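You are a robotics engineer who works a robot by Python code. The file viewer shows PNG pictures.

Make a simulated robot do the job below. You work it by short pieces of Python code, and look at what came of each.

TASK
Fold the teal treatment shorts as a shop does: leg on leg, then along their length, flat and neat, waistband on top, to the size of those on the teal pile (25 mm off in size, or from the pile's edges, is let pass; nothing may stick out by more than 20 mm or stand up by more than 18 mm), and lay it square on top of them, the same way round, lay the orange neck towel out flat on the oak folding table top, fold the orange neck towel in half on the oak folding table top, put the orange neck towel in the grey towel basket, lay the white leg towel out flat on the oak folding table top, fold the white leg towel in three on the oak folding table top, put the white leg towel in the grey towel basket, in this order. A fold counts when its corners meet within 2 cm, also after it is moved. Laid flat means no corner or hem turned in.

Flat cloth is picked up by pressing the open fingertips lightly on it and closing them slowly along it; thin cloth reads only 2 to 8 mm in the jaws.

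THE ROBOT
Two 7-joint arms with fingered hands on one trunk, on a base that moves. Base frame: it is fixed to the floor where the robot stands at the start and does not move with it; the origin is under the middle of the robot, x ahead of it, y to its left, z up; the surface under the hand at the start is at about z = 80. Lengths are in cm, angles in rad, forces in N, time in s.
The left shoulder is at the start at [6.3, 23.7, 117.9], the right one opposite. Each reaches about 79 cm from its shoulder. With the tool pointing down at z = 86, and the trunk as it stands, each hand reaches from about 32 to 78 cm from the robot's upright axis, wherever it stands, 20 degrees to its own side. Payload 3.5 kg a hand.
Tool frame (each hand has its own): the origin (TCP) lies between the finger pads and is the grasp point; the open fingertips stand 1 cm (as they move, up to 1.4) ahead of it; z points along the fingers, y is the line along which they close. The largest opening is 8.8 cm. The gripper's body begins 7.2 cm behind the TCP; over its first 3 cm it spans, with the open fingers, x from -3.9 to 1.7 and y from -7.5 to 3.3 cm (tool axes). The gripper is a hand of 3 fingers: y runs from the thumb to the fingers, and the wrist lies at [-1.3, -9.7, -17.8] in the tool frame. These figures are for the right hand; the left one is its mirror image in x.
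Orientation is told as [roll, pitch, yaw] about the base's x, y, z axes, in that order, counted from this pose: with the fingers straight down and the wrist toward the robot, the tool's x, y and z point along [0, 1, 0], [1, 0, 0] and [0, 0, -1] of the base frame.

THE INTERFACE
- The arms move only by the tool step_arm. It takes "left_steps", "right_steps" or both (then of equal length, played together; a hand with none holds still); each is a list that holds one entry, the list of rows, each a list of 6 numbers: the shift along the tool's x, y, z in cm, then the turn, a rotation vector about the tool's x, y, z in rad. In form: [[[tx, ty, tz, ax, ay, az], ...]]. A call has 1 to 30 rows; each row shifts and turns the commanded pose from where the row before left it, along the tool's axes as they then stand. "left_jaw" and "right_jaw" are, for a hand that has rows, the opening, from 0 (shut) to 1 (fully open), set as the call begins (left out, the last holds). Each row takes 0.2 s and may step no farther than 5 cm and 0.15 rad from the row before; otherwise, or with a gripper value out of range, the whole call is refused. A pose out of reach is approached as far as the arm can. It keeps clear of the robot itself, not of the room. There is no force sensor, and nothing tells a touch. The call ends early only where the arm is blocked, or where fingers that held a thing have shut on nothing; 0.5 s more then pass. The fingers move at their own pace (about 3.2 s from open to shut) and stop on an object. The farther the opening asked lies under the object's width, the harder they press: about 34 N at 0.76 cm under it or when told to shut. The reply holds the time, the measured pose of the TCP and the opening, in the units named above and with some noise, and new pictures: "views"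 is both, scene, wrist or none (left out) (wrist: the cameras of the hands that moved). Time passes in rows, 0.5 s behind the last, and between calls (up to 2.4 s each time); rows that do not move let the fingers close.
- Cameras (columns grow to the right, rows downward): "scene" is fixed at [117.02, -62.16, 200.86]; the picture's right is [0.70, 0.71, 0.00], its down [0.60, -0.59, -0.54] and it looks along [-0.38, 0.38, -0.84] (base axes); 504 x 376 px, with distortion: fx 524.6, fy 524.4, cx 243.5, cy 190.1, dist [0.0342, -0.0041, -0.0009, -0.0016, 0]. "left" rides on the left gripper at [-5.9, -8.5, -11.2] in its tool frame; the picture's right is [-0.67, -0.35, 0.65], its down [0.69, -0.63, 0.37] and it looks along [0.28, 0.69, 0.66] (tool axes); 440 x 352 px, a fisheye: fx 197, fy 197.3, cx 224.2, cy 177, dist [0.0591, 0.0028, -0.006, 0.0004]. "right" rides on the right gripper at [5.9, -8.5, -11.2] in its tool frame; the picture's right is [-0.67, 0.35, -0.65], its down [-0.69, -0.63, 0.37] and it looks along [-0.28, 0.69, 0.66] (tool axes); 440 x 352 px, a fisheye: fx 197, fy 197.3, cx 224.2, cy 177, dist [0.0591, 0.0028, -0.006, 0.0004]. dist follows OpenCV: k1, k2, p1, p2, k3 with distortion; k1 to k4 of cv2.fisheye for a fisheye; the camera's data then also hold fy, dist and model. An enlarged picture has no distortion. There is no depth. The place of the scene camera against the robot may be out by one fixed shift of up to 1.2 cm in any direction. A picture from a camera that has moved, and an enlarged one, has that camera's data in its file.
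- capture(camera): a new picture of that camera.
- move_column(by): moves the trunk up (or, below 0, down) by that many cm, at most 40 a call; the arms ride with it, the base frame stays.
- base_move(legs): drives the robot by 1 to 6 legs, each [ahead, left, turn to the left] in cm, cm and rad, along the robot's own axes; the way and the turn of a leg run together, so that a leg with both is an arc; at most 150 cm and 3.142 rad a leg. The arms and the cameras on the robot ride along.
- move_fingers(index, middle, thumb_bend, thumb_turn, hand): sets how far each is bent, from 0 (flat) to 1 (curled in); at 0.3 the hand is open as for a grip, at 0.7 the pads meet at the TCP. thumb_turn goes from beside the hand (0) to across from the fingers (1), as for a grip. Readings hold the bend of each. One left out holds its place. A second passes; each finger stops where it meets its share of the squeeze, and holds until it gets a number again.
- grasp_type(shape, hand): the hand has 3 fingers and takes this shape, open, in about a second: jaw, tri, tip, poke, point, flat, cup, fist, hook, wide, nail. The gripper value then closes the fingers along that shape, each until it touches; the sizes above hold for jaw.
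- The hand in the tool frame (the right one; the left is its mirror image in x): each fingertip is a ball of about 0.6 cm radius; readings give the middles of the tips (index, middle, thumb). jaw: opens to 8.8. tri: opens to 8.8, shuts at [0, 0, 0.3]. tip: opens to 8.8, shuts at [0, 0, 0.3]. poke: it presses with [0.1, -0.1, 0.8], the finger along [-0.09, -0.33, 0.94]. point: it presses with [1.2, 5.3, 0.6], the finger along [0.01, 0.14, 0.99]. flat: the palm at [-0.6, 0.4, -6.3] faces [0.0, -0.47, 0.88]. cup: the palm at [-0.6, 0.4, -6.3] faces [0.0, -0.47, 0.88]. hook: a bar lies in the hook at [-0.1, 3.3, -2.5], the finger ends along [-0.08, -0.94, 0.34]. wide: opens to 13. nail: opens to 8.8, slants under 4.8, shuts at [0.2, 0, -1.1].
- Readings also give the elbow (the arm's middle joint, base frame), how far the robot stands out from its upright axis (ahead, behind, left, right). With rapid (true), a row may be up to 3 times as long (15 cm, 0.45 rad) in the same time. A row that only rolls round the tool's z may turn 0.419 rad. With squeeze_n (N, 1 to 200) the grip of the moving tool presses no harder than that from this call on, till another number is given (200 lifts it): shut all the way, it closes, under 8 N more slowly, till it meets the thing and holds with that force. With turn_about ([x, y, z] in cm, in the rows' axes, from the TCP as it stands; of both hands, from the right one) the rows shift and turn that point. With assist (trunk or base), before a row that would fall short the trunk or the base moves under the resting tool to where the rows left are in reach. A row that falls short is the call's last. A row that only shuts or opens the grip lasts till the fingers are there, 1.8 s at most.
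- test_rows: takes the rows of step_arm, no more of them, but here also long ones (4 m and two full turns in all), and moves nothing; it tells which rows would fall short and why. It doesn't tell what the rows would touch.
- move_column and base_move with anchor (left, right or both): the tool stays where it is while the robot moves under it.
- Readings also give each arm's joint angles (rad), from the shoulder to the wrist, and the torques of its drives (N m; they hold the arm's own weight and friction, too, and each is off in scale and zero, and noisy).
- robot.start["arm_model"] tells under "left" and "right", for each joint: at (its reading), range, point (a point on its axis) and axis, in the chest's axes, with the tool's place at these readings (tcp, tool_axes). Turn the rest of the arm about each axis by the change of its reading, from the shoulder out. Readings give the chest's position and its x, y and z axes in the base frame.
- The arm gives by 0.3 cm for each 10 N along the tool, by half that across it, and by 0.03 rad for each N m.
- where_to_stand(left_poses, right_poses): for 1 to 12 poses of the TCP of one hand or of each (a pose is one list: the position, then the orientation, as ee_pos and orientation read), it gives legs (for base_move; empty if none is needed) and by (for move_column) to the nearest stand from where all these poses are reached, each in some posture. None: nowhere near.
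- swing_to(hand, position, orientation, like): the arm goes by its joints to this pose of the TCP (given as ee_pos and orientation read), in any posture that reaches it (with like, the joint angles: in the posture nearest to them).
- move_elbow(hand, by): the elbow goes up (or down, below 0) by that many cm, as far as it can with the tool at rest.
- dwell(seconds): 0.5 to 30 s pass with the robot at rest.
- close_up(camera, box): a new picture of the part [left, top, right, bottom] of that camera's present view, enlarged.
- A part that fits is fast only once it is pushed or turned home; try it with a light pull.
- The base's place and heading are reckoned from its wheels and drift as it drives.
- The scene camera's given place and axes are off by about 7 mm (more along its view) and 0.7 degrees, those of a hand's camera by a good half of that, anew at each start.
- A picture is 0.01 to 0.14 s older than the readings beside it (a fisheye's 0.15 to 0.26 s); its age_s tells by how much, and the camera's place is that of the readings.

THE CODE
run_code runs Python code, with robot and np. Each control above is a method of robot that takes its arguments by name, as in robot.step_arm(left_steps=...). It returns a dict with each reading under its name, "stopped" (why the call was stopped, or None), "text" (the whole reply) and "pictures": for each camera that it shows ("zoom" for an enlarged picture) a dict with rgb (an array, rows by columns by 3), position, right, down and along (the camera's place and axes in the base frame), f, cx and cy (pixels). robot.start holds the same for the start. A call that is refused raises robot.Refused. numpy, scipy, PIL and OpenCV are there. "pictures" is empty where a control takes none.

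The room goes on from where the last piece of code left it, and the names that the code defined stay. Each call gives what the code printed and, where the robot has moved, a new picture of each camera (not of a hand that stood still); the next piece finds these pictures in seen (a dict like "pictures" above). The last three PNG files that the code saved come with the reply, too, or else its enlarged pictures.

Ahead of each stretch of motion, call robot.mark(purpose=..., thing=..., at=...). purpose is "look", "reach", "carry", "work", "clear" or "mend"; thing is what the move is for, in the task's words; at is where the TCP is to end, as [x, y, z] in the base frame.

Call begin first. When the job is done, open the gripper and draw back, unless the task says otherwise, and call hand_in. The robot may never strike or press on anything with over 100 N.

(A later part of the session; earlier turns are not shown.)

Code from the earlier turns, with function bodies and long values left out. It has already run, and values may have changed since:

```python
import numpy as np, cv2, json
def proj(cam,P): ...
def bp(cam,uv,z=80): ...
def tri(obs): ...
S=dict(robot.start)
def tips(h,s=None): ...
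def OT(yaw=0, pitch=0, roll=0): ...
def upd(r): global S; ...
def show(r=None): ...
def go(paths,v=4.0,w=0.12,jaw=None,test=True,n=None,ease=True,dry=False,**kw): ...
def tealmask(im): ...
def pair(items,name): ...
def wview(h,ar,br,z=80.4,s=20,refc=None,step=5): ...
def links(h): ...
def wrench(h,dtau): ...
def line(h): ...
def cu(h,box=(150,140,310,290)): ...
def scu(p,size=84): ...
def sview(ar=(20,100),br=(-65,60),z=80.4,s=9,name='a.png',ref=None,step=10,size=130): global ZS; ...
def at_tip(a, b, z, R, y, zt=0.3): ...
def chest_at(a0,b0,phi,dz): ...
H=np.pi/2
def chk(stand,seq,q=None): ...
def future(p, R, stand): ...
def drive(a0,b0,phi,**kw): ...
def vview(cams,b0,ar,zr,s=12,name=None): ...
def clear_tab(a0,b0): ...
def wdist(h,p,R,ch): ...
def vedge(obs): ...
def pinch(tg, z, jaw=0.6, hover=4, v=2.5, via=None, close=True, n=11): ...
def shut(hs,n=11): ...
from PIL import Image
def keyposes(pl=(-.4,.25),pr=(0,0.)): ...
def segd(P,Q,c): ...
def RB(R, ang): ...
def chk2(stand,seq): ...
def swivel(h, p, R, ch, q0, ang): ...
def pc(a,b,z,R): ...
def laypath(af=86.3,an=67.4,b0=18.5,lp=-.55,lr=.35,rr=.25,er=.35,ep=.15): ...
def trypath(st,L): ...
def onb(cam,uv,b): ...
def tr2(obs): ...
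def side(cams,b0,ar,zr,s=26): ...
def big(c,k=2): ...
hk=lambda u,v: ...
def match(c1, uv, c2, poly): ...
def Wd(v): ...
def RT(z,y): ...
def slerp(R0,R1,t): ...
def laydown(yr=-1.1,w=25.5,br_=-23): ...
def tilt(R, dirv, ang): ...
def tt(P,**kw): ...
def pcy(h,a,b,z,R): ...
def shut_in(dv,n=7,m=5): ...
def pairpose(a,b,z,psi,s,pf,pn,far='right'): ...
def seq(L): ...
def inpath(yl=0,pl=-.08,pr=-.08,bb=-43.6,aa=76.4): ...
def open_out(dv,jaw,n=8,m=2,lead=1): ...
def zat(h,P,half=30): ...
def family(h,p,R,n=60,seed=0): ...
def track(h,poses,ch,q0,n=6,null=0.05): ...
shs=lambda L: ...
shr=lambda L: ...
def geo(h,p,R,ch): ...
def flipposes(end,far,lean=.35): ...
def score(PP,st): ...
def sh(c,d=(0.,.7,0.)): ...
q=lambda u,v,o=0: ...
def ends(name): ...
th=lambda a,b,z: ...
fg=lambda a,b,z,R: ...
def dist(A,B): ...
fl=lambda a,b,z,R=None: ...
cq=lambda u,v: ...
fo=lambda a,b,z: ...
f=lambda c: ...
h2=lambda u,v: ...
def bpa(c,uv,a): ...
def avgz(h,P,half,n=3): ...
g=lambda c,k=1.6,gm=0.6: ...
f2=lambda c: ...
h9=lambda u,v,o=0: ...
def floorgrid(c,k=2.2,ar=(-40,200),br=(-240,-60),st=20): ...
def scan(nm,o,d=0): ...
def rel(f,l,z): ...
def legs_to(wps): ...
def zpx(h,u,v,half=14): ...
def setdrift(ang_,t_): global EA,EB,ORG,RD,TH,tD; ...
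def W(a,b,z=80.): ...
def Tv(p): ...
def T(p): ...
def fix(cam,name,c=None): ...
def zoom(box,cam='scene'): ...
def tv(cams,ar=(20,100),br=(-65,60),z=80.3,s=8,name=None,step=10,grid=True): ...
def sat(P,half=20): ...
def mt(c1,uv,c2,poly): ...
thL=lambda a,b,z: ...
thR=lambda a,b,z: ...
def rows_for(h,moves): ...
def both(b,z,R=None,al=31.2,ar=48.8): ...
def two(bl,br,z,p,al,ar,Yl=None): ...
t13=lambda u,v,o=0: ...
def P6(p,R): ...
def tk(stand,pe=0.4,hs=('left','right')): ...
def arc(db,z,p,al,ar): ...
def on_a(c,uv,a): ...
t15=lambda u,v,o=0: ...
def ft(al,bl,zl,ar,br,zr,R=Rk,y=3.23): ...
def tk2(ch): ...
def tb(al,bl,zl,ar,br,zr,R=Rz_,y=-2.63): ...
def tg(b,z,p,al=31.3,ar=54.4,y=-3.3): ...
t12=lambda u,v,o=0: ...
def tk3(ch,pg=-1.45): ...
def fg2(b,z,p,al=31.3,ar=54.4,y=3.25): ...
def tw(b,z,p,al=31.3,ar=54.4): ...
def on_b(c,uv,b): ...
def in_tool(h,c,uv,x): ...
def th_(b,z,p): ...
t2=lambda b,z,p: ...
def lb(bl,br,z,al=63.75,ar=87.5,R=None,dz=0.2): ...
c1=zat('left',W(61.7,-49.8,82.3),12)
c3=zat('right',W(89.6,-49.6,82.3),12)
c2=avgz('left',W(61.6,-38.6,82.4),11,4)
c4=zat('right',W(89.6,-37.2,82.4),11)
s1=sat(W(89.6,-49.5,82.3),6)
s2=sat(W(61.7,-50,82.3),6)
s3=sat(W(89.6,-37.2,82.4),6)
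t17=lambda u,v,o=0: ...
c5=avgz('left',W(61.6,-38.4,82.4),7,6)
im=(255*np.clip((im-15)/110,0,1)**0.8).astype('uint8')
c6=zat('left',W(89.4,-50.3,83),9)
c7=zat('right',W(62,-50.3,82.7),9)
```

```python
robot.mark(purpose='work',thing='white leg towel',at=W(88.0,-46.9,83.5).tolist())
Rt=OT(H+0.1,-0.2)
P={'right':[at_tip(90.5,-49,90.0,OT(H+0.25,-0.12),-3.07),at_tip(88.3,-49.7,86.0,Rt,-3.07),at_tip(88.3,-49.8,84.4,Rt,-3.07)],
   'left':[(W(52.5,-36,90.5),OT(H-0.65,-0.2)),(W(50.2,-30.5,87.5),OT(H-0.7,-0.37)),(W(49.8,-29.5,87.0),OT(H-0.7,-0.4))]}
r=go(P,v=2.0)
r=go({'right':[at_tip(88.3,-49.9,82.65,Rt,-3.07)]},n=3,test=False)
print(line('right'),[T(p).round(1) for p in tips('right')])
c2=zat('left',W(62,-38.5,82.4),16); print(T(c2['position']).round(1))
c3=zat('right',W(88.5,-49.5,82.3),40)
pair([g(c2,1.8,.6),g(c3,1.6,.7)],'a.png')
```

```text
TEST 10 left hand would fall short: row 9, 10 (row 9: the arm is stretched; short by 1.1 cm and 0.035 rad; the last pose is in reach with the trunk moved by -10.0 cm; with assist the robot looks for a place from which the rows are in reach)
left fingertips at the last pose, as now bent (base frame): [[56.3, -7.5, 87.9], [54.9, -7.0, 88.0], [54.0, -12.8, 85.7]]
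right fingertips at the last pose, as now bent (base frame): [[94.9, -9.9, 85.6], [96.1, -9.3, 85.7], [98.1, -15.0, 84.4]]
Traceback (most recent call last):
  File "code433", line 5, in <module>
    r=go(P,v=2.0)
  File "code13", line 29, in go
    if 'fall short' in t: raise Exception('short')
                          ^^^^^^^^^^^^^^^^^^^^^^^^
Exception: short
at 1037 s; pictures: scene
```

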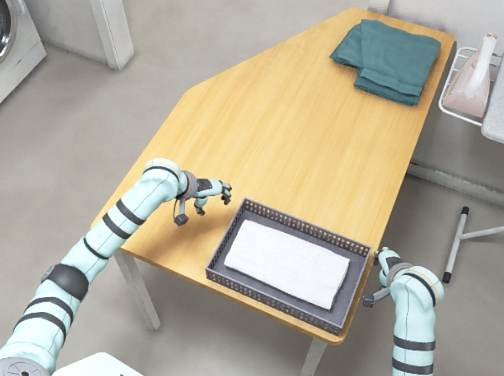

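```python
P['left']=[(W(53,-38.5,90.8),OT(H-0.65,-0.2)),(W(50.8,-34.5,88.0),OT(H-0.7,-0.37)),(W(50.4,-33.6,87.5),OT(H-0.7,-0.4))]
r=go(P,v=2.0)
r=go({'right':[at_tip(88.3,-49.9,82.65,Rt,-3.07)]},n=3,test=False)
print(line('right'),[T(p).round(1) for p in tips('right')])
c2=zat('left',W(62,-38.5,82.4),16); print(T(c2['position']).round(1))
c3=zat('right',W(88.5,-49.5,82.3),40)
pair([g(c2,1.8,.6),g(c3,1.6,.7)],'a.png')
```

```text
r z 83.60 dz 0.05 a 87.92 b -47.03 tq [10.59, 2.39, 3.0, 4.74, -0.09, 0.14, 0.0] tipz [83.77 83.92 82.72] [array([ 87.1, -44.1,  83.8]), array([ 88.4, -44. ,  83.9]), array([ 88.2, -50. ,  82.7])]
[ 47.6 -46.9  94.8]
at 1041 s; pictures: scene, right, left, a.png
```

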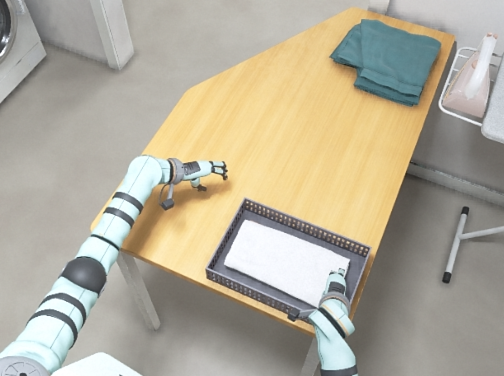

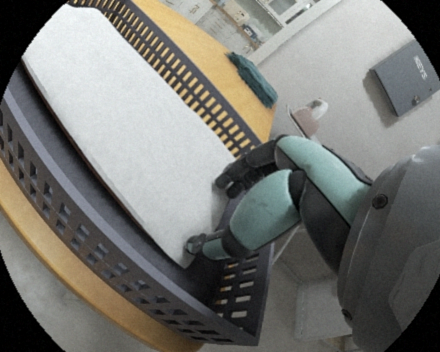

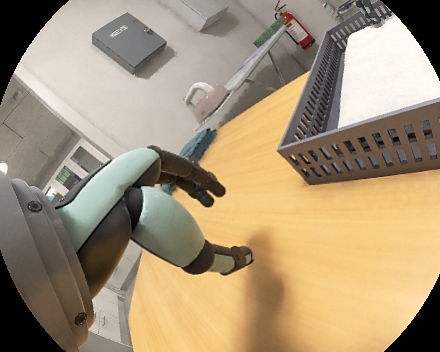

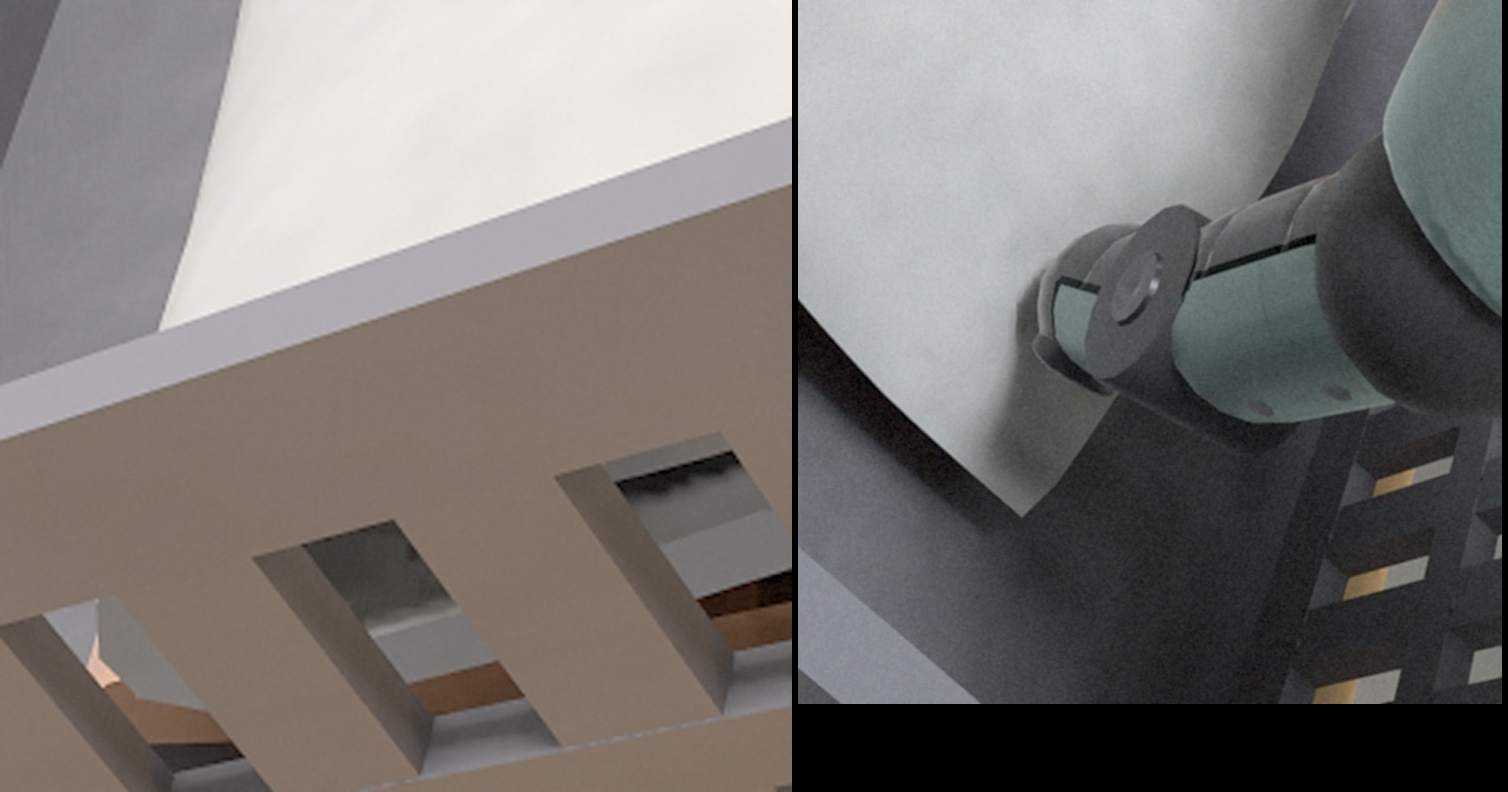

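```python
t18=lambda u,v,o=0:((u-o)/1.8,v/1.8)
for nm,uv in dict(h2top=(350,535),h2edge=(420,625),h3black=(680,472),h3top=(665,448),h3edge=(690,530),apex=(100,640)).items():
    print(nm,[on_a(c2,t18(*uv),a) for a in (61.5,62.3,63)])
print('apex pressed',[T(bp(c3,q(1025,515,798),z)).round(2) for z in (82,82.4,82.8)])
c=zat('left',W(62,-43,82.4),40); Image.fromarray(g(c,2.2,.6)).save('a.png')
```

```text
h2top [array([ 61.5, -38.9,  82.9]), array([ 62.3, -38.4,  82.2]), array([ 63. , -38. ,  81.6])]
h2edge [array([ 61.5, -38.9,  82.1]), array([ 62.3, -38.5,  81.4]), array([ 63. , -38.1,  80.7])]
h3black [array([ 61.5, -40.3,  82.7]), array([ 62.3, -40. ,  82. ]), array([ 63. , -39.6,  81.4])]
h3top [array([ 61.5, -40.4,  82.9]), array([ 62.3, -40. ,  82.2]), array([ 63. , -39.6,  81.6])]
h3edge [array([ 61.5, -40.2,  82.3]), array([ 62.3, -39.9,  81.6]), array([ 63. , -39.5,  81. ])]
apex [array([ 61.5, -37.4,  82.6]), array([ 62.3, -36.9,  81.8]), array([ 63. , -36.4,  81.2])]
apex pressed [array([ 88.64, -51.43,  82.  ]), array([ 88.44, -51.67,  82.4 ]), array([ 88.25, -51.91,  82.8 ])]
at 1041 s; pictures: a.png
```

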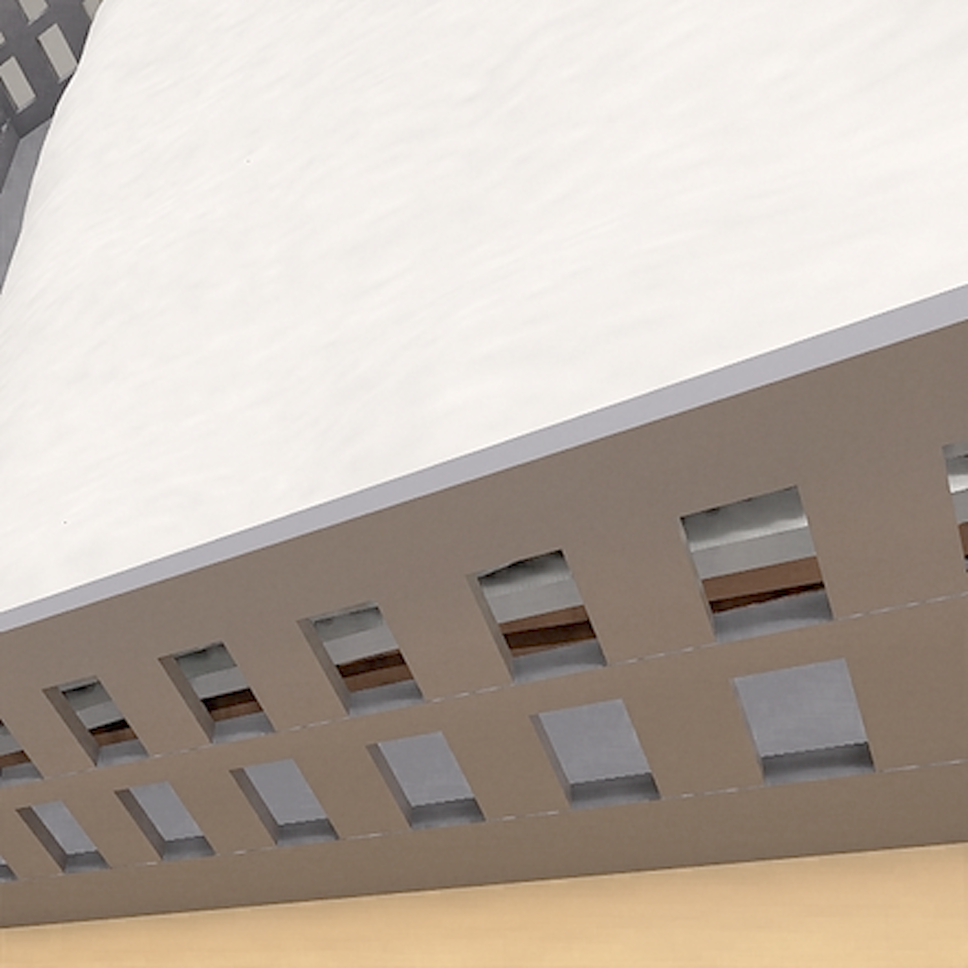

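```python
robot.mark(purpose='clear',thing='white leg towel',at=W(96.5,-44,94).tolist())
P={'right':[at_tip(88.3,-49.8,85.5,Rt,-3.07),at_tip(89.5,-49.3,90.0,OT(H+0.2,-0.12),-3.07),(W(96.5,-43.5,93.5),OT(H+0.45,-0.05))],
   'left':[(W(50.6,-33.3,87.3),OT(H-0.7,-0.46)),(W(51,-32.8,87.0),OT(H-0.7,-0.55)),(W(51.3,-32.3,86.6),OT(H-0.7,-0.65))]}
r=go(P,v=2.0); show()
c2=zat('left',W(62,-38.7,82.6),16); print(T(c2['position']).round(1))
c3=zat('right',W(89.6,-49.6,82.3),12); s1=sat(W(89.6,-49.5,82.3),6)
Image.fromarray(g(c2,2,.6)).save('a.png'); pair([g(c3,1.7,.6),g(s1,1.7,.7)],'b.png')
```

```text
left T [ 51.26 -32.32  86.67] rpy [ 0.004 -0.651  0.873] w 4.86 q [0.97, 0.37, 0.19, 0.6, 1.75, -1.02, -1.17] elb [ 44. -74. 100.]
right T [ 96.41 -43.52  93.55] rpy [-0.005 -0.049  2.021] w 4.9 q [0.79, 0.5, -0.09, 1.57, 1.22, -1.74, 0.46] elb [110. -77.  98.]
t 1043.5 base [  75.  -104.2] 90.2 chest [105.14, -69.64, 116.36] pitch 0.126 travel [-24.0, 21.4] stopped None
[ 47.7 -46.6  90.7]
at 1044 s; pictures: scene, right, left, a.png, b.png
```

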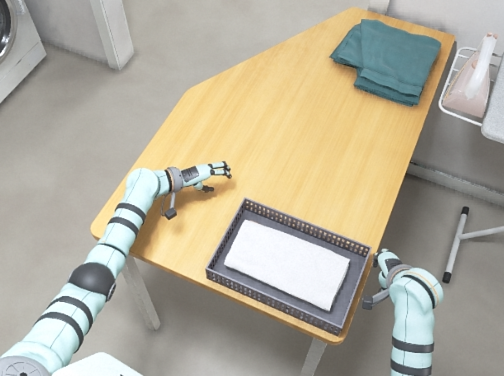

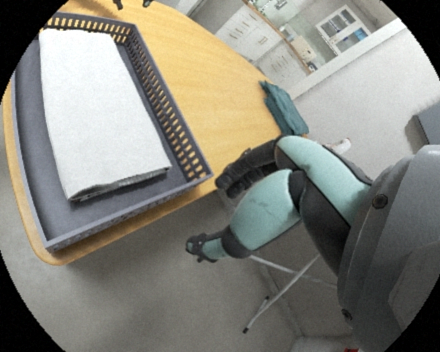

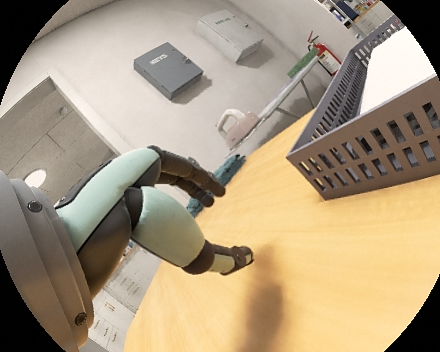

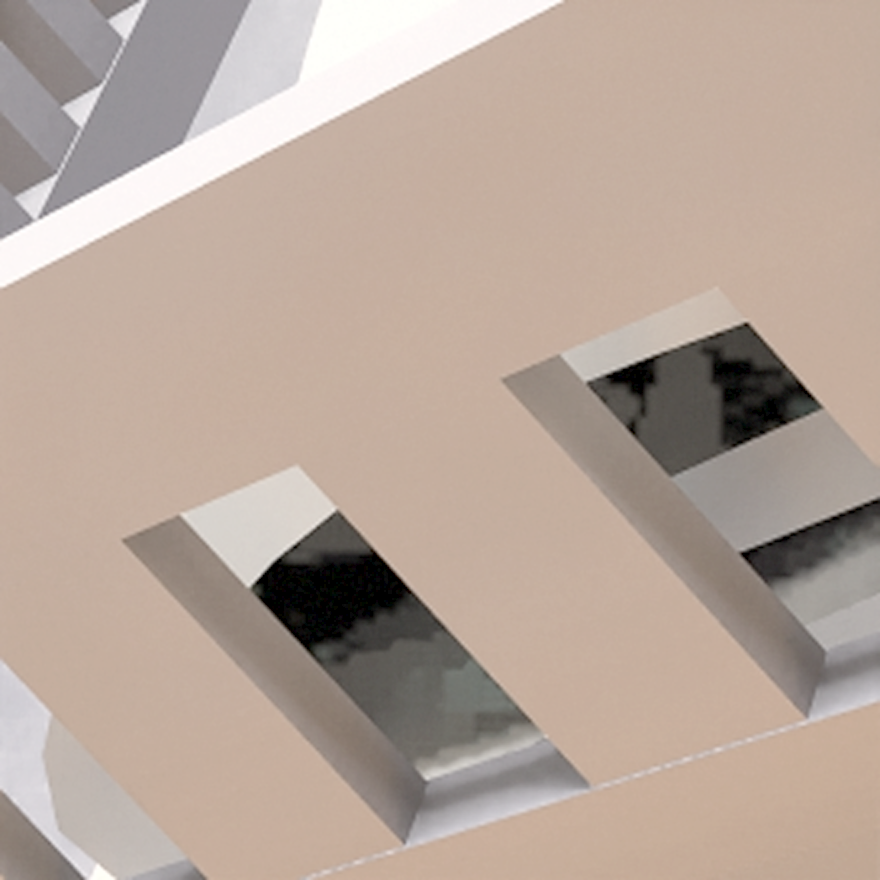

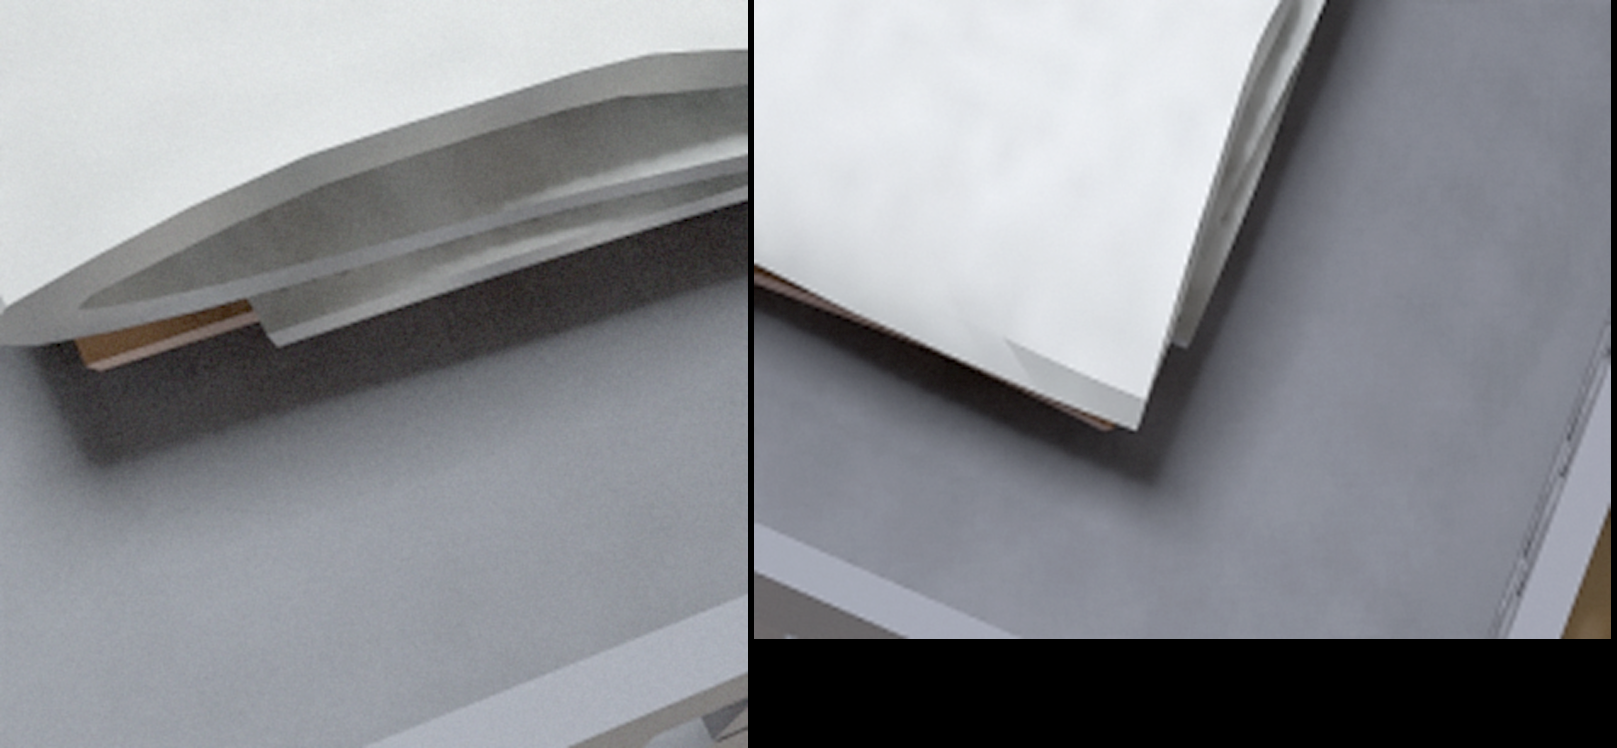

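```python
for nm,uv in dict(h2right=(470,660),h3left=(705,515),h3B=(790,470),apex=(45,760)).items():
    print(nm,[on_a(c2,h2(*uv),a) for a in (61.5,62.0,62.5)])
print('f1 far',tr2([(c3,t17(-12,332)),(s1,t17(1138,428,754))]))
print('A far',tr2([(c3,t17(277,340)),(s1,t17(1186,344,754))]))
c=zat('left',W(62,-42,82.6),36); Image.fromarray(g(c,2.2,.6)).save('a.png')
```

```text
h2right [array([ 61.5, -39.2,  82.5]), array([ 62. , -38.9,  82.2]), array([ 62.5, -38.6,  81.9])]
h3left [array([ 61.5, -40.2,  82.7]), array([ 62. , -39.9,  82.4]), array([ 62.5, -39.7,  82.2])]
h3B [array([ 61.5, -40.5,  82.8]), array([ 62. , -40.2,  82.5]), array([ 62.5, -40. ,  82.2])]
apex [array([ 61.5, -37.6,  82.7]), array([ 62. , -37.2,  82.4]), array([ 62.5, -36.9,  82.1])]
f1 far (array([ 89.4, -51.4,  84.3]), (array([0.08, 0.08]),))
A far (array([ 89.5, -50. ,  83. ]), (array([0.04, 0.04]),))
at 1044 s; pictures: a.png
```

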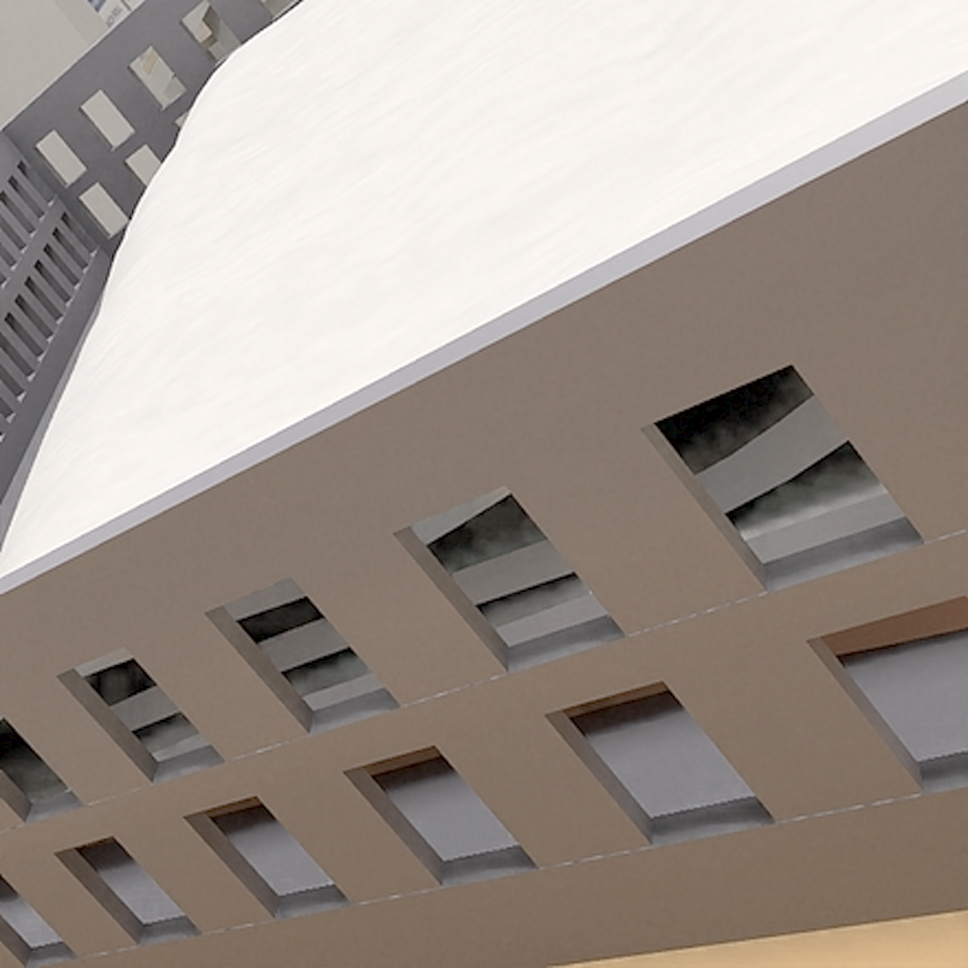

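```python
robot.mark(purpose='look',thing='white leg towel',at=W(51.3,-35.5,86.6).tolist())
r=go({'left':[(W(51.3,-35.5,86.6),OT(H-0.7,-0.65))]},n=3)
c2=zat('left',W(62,-39,82.6),14); print(T(c2['position']).round(1))
Image.fromarray(g(c2,2,.6)).save('a.png')
for b_ in (-38,-38.5,-39,-39.5,-40): print(b_,(proj(c2,W(62.2,b_,82.4))*2).round())
```

```text
[ 47.8 -49.9  90.7]
-38 [239. 651.]
-38.5 [325. 620.]
-39 [416. 587.]
-39.5 [512. 552.]
-40 [613. 515.]
at 1045 s; pictures: scene, left, a.png
```

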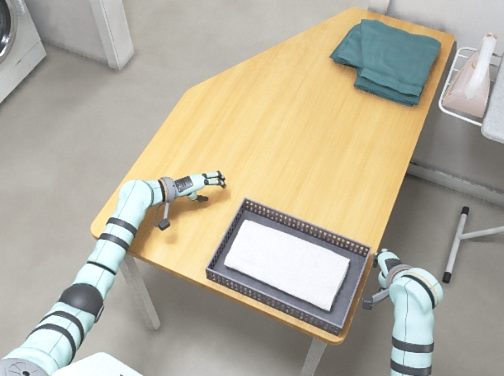

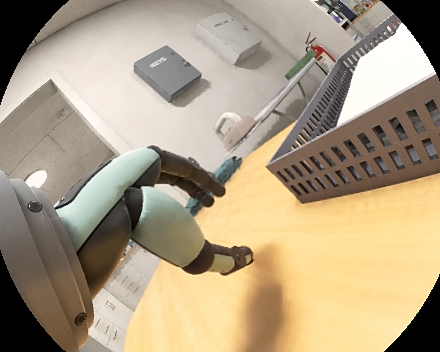

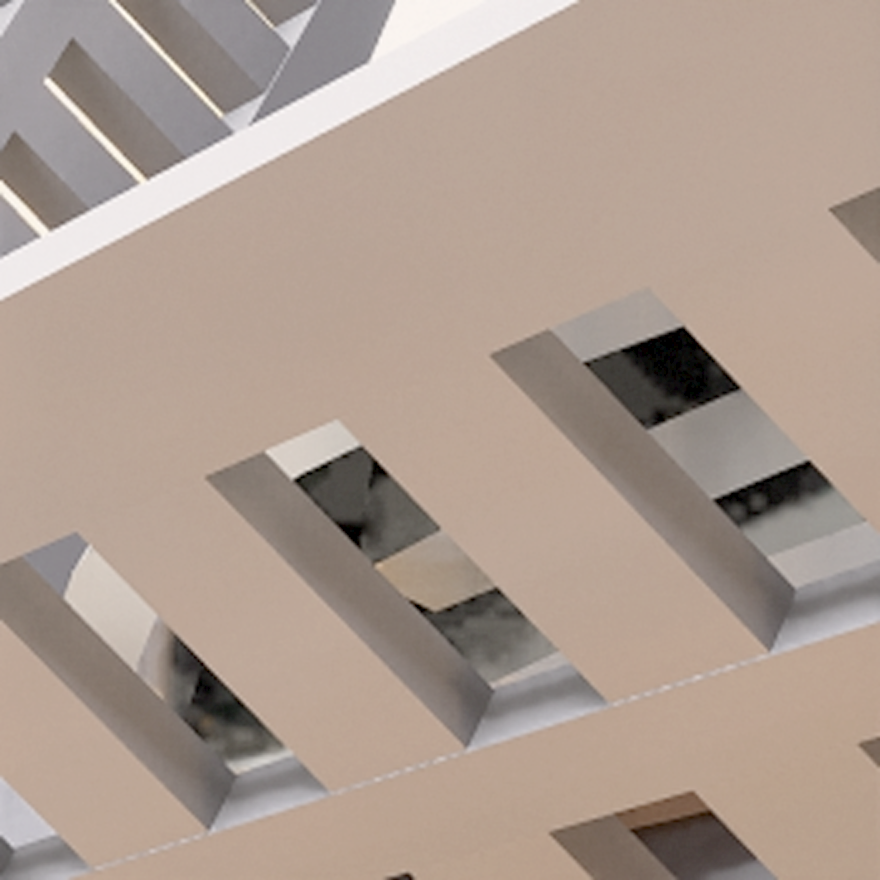

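```python
print([on_a(c2,h2(*uv),a) for uv,a in (((70,595),61.5),((395,585),62.2))])
c=zoom([250,40,439,215],'left'); Image.fromarray(g(c,2.2,.6)).save('a.png')
s1=sat(W(62.5,-36.8,81.3),6); c4=zat('right',W(63,-50.2,81.3),8)
pair([g(s1,1.6,.7),g(c4,1.6,.6)],'b.png')
s=sat(W(75,34,84),45); Image.fromarray(g(s,1.8,.7)).save('c.png')
```

```text
[array([ 61.5, -38.1,  83.5]), array([ 62.2, -38.9,  82.5])]
at 1045 s; pictures: a.png, b.png, c.png
```

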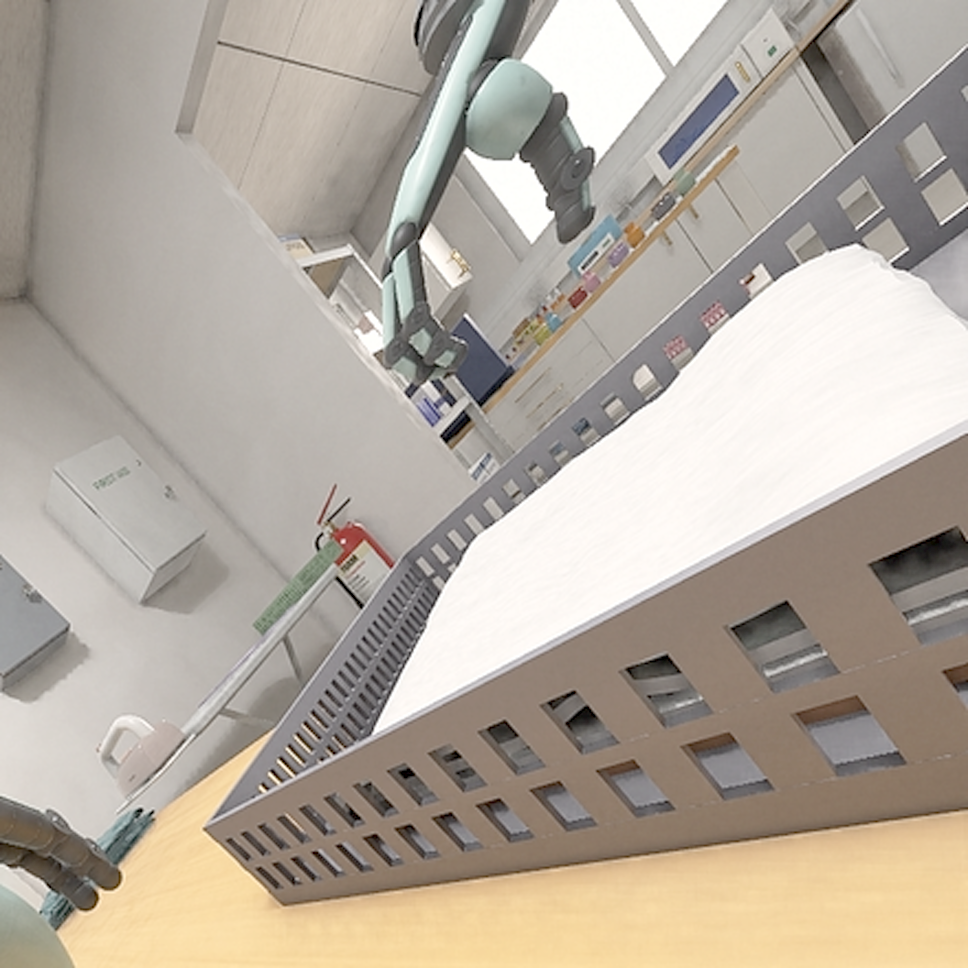

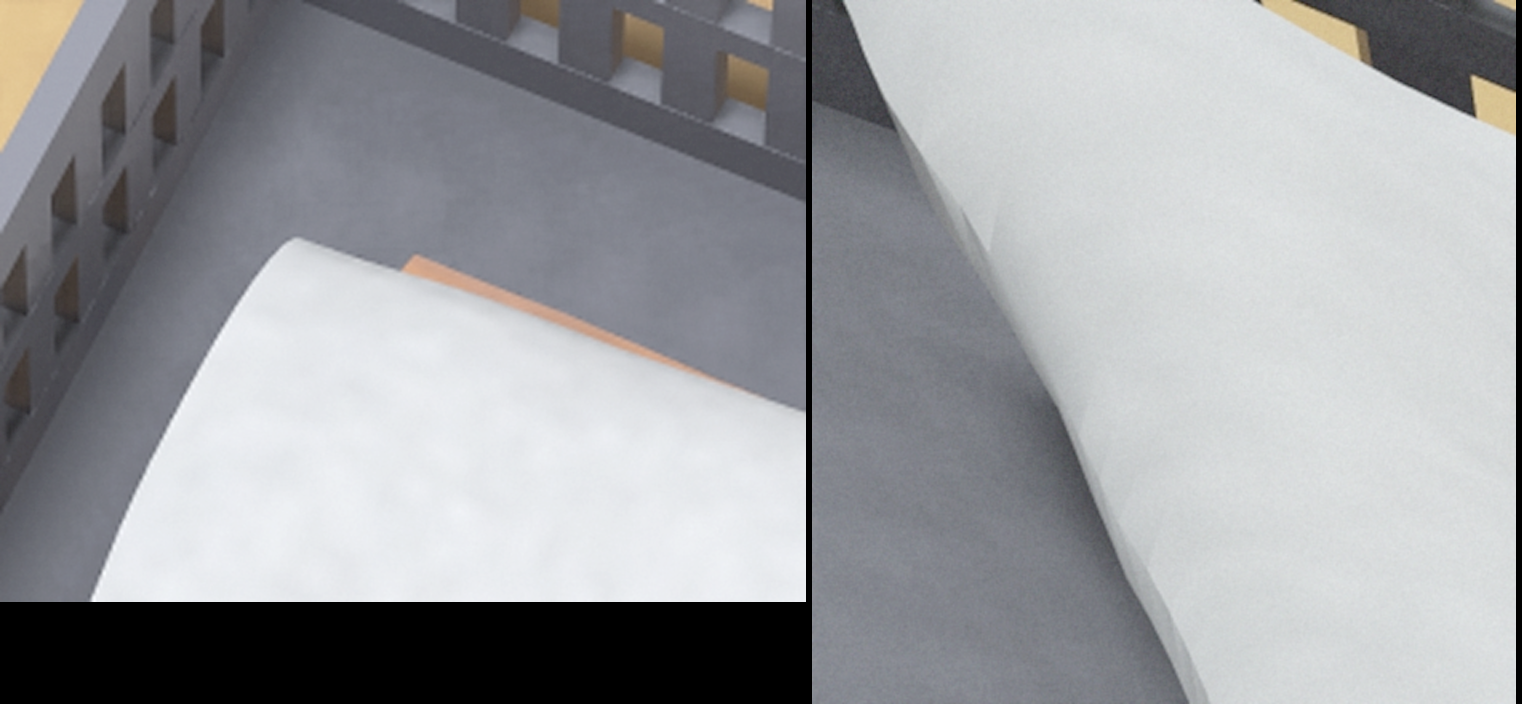

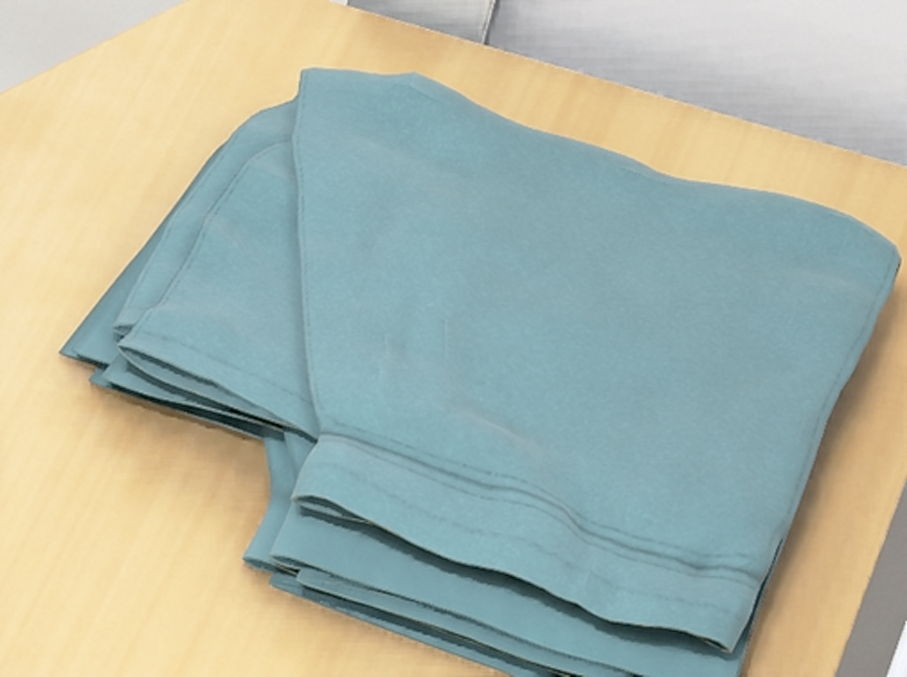

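```python
print('orange near corner',[T(bp(c1,t17(383,522),z)).round(1) for z in (81.0,81.4)])
robot.mark(purpose='clear',thing='white leg towel',at=W(58,-54.5,94).tolist())
P={'left':[(W(52,-44,92),OT(H-0.5,-0.45)),(W(58.5,-54.5,92.5),OT(H-0.1,-0.3))],'right':[(W(95,-49,94),OT(H+0.3,-0.18)),(W(93.5,-54.5,92.5),OT(H+0.1,-0.3))]}
r=go(P,v=2.5,jaw={'left':1.0,'right':1.0}); show()
c6=avgz('left',W(63,-50.3,81.3),12,3); c7=avgz('right',W(88.3,-50.4,81.5),12,3)
print(T(c6['position']).round(1),T(c7['position']).round(1))
pair([g(c6,1.7,.5),g(c7,1.7,.5)],'a.png')
c=zoom([205,190,385,325]); Image.fromarray(big(c,2)).save('c.png')
```

```text
orange near corner [array([ 61.8, -50. ,  81. ]), array([ 61.7, -50.1,  81.4])]
left T [ 58.51 -54.62  92.56] rpy [ 0.002 -0.304  1.47 ] w 8.66 q [0.39, 0.22, -0.2, 2.2, 0.59, -1.78, 0.85] elb [ 46. -89.  88.]
right T [ 93.42 -54.64  92.51] rpy [-0.002 -0.3    1.674] w 8.02 q [0.38, 0.38, -0.19, 2.22, 0.68, -1.74, 0.92] elb [108. -88.  89.]
t 1048.0 base [  75.  -104.2] 90.2 chest [105.22, -69.77, 116.32] pitch 0.125 travel [-24.0, 21.4] stopped None
[ 63.9 -66.3 100.9] [ 88.9 -66.6 101. ]
at 1048 s; pictures: scene, right, left, a.png, c.png
```

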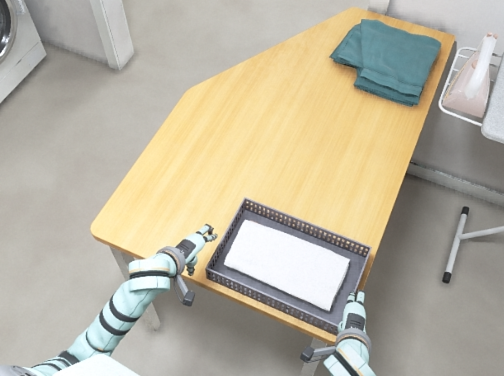

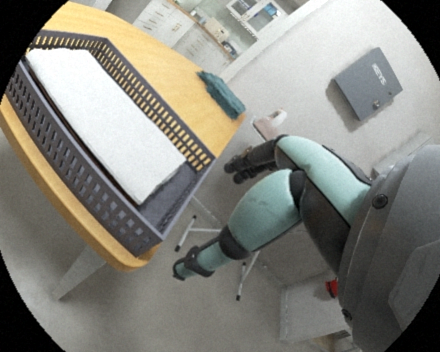

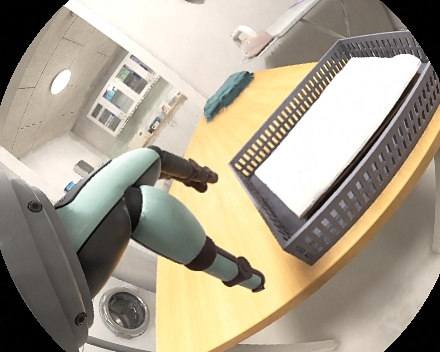

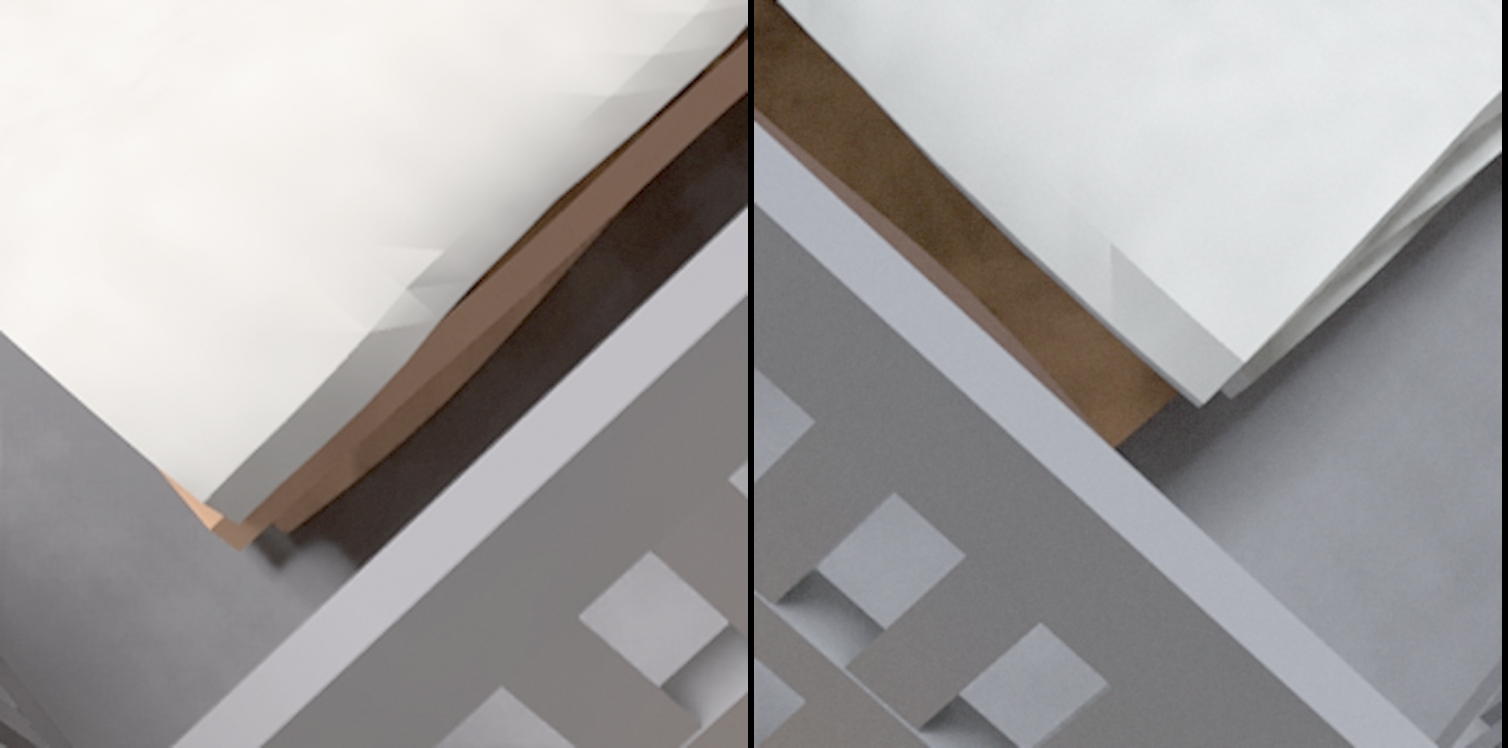

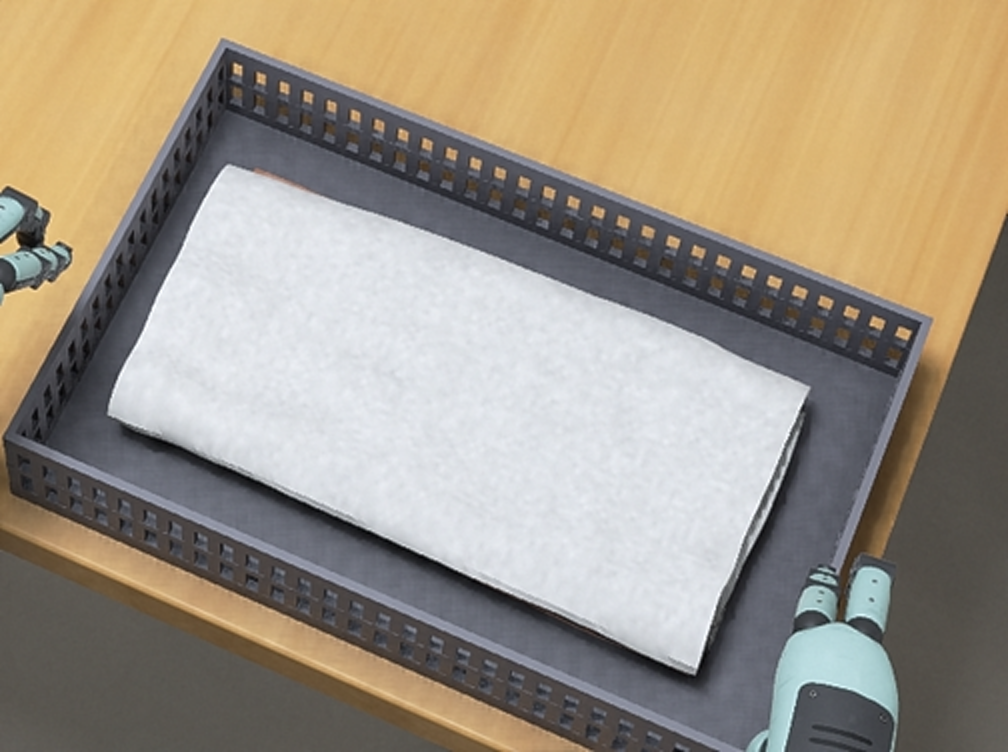

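```python
A_=tri([(c3,t17(277,340)),(c7,t17(1228,393,754))])[0]; F1=tri([(c3,t17(-12,334)),(c7,t17(1203,406,754))])[0]; F2=tri([(c3,t17(8,303)),(c7,t17(1244,360,754))])[0]
print(T(A_).round(2),T(F1).round(2),T(F2).round(2))
mid=(F1+F2)/2+Wd((0,0.19,0)); print('gap 3D',np.linalg.norm(mid-A_).round(2),'plan',np.linalg.norm((mid-A_)[:2]).round(2))
```

```text
[ 89.14 -49.68  81.52] [ 89.03 -51.14  82.94] [ 89.01 -51.07  83.5 ]
gap 3D 2.1 plan 1.24
at 1048 s; pictures: none, as the robot has not moved
```

```python
robot.mark(purpose='work',thing='white leg towel',at=W(88.3,-46.7,83.2).tolist())
Rt=OT(H+0.03,-0.25); yt=S['right_fingertips'][2]; print(yt)
tp=lambda a,b,z: at_tip(a,b,z,Rt,-5.0,0.1)
r=go({'right':[tp(90.0,-53,90.0),tp(88.5,-50.8,87.0),tp(88.5,-50.8,84.7)]},v=2.0)
print([T(p).round(1) for p in tips('right')])
r=go({'right':[tp(88.5,-51.15,83.3),tp(88.5,-51.35,82.4),tp(88.5,-51.35,81.75)]},n=5,test=False)
print(line('right'),[T(p).round(1) for p in tips('right')])
c8=zat('right',W(88.3,-51,81.6),34); c9=zat('left',W(88.5,-51,82),12)
pair([g(c8,1.7,.6),g(c9,1.7,.7)],'a.png')
```

```text
[0.01, -5.05, 0.13]
[array([ 87.7, -41.2,  87. ]), array([ 89.1, -41.2,  87. ]), array([ 88.4, -51. ,  84.6])]
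r z 83.15 dz 0.07 a 88.33 b -46.61 tq [10.65, 1.58, 2.88, 5.0, -0.14, 0.21, 0.02] tipz [84.14 84.15 81.76] [array([ 87.7, -41.7,  84.1]), array([ 89.1, -41.7,  84.1]), array([ 88.5, -51.5,  81.8])]
at 1052 s; pictures: scene, right, a.png
```

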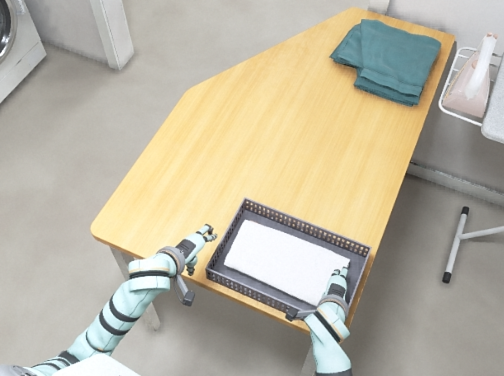

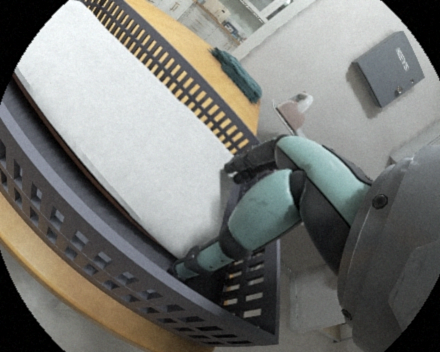

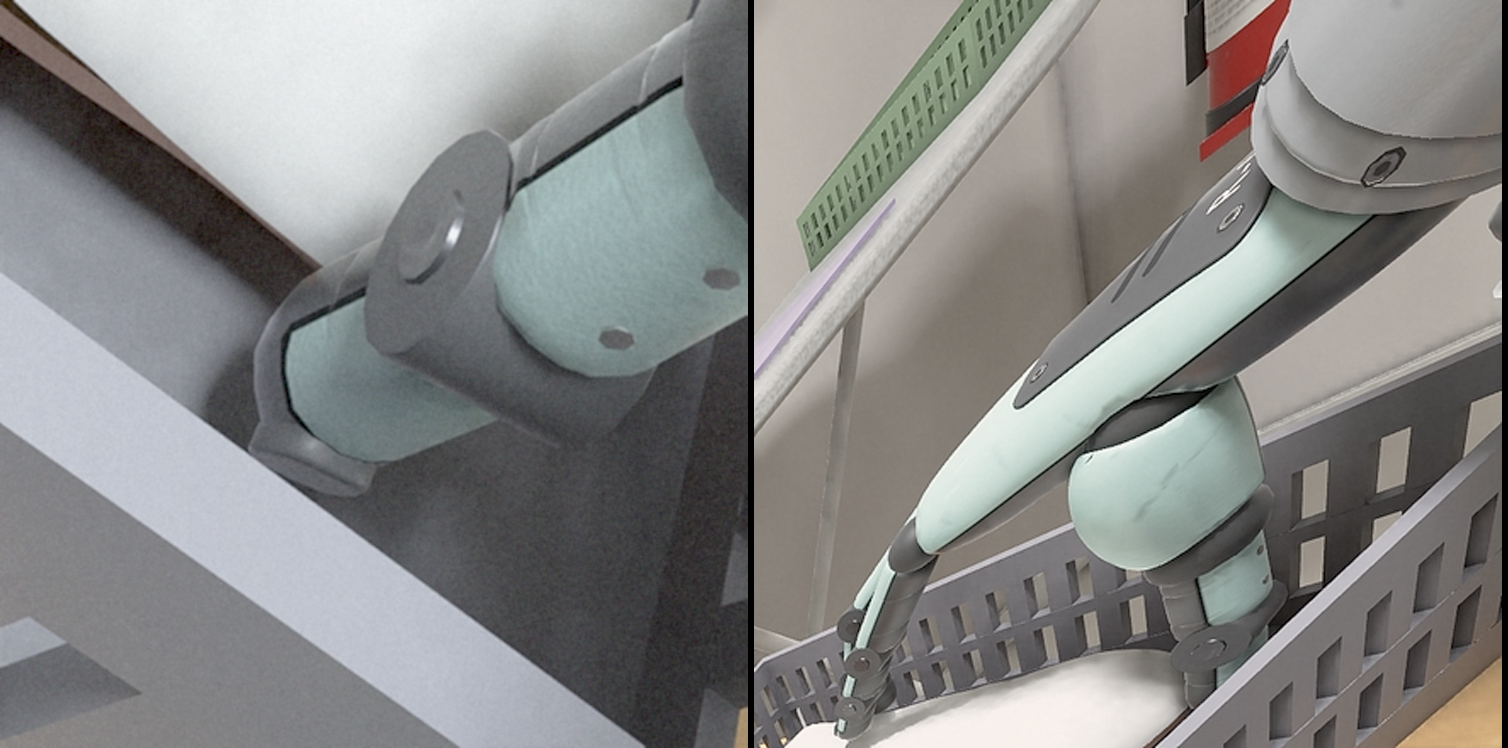

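```python
r=robot.dwell(seconds=18)
print(r['text'])
```

```text
t: 1072.4
left_ee_pos: [72.15, -30.27, 92.55]
left_orientation: [0.002, -0.302, 1.845]
left_grip_width: 8.66
left_shape: jaw
left_bend: [0.32, 0.3, 0.33, 0.97]
left_fingertips: [[-0.47, 4.67, 0.25], [0.98, 5.03, 0.36], [-0.01, -5.02, 0.09]]
left_joint angles: [0.391, 0.22, -0.197, 2.203, 0.586, -1.78, 0.85]
left_joint torques: [7.99, 0.74, 1.46, 4.6, -0.21, 0.14, 0.14]
left_elbow: [72.6, -66.5, 88.1]
right_ee_pos: [96.96, -11.87, 83.18]
right_orientation: [-0.005, -0.253, 1.977]
right_grip_width: 8.02
right_shape: jaw
right_bend: [0.31, 0.3, 0.35, 0.97]
right_fingertips: [[0.47, 4.97, 0.26], [-0.96, 4.97, 0.26], [0.01, -5.05, 0.13]]
right_joint angles: [0.529, 0.279, -0.37, 1.71, 0.354, -1.388, 0.958]
right_joint torques: [10.68, 1.76, 2.92, 5.01, -0.15, 0.23, 0.03]
right_elbow: [125.6, -41.0, 90.1]
trunk travel left (down, up): [-24.0, 21.4]
robot x, y, heading: [105.69, -70.39, 1.95]
stands out: [64.0, 26.0, 35.0, 36.0]
chest position: [105.19, -69.75, 116.32]
chest axes: [[-0.3698, 0.9206, -0.1254], [-0.9279, -0.3727, 0.0], [-0.0468, 0.1163, 0.9921]]
at 1072 s; pictures: scene
```

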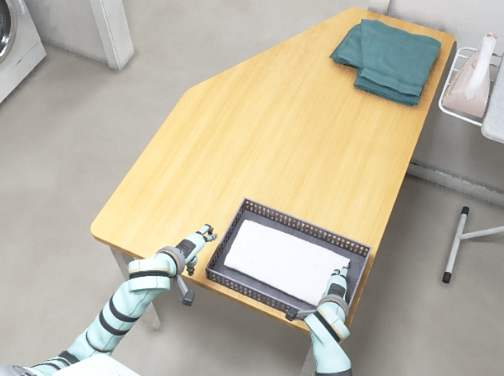

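```python
upd(r); show()
z1=zat('right',W(89.0,-50.6,82.3),20)
```

```text
left T [ 58.48 -54.63  92.55] rpy [ 0.002 -0.302  1.47 ] w 8.66 q [0.39, 0.22, -0.2, 2.2, 0.59, -1.78, 0.85] elb [ 46. -89.  88.]
right T [ 88.31 -46.6   83.18] rpy [-0.005 -0.253  1.602] w 8.02 q [0.53, 0.28, -0.37, 1.71, 0.35, -1.39, 0.96] elb [104. -84.  90.]
t 1072.4 base [  75.  -104.2] 90.2 chest [105.19, -69.75, 116.32] pitch 0.126 travel [-24.0, 21.4] stopped None
at 1074 s; pictures: 3970_zoom.png
```

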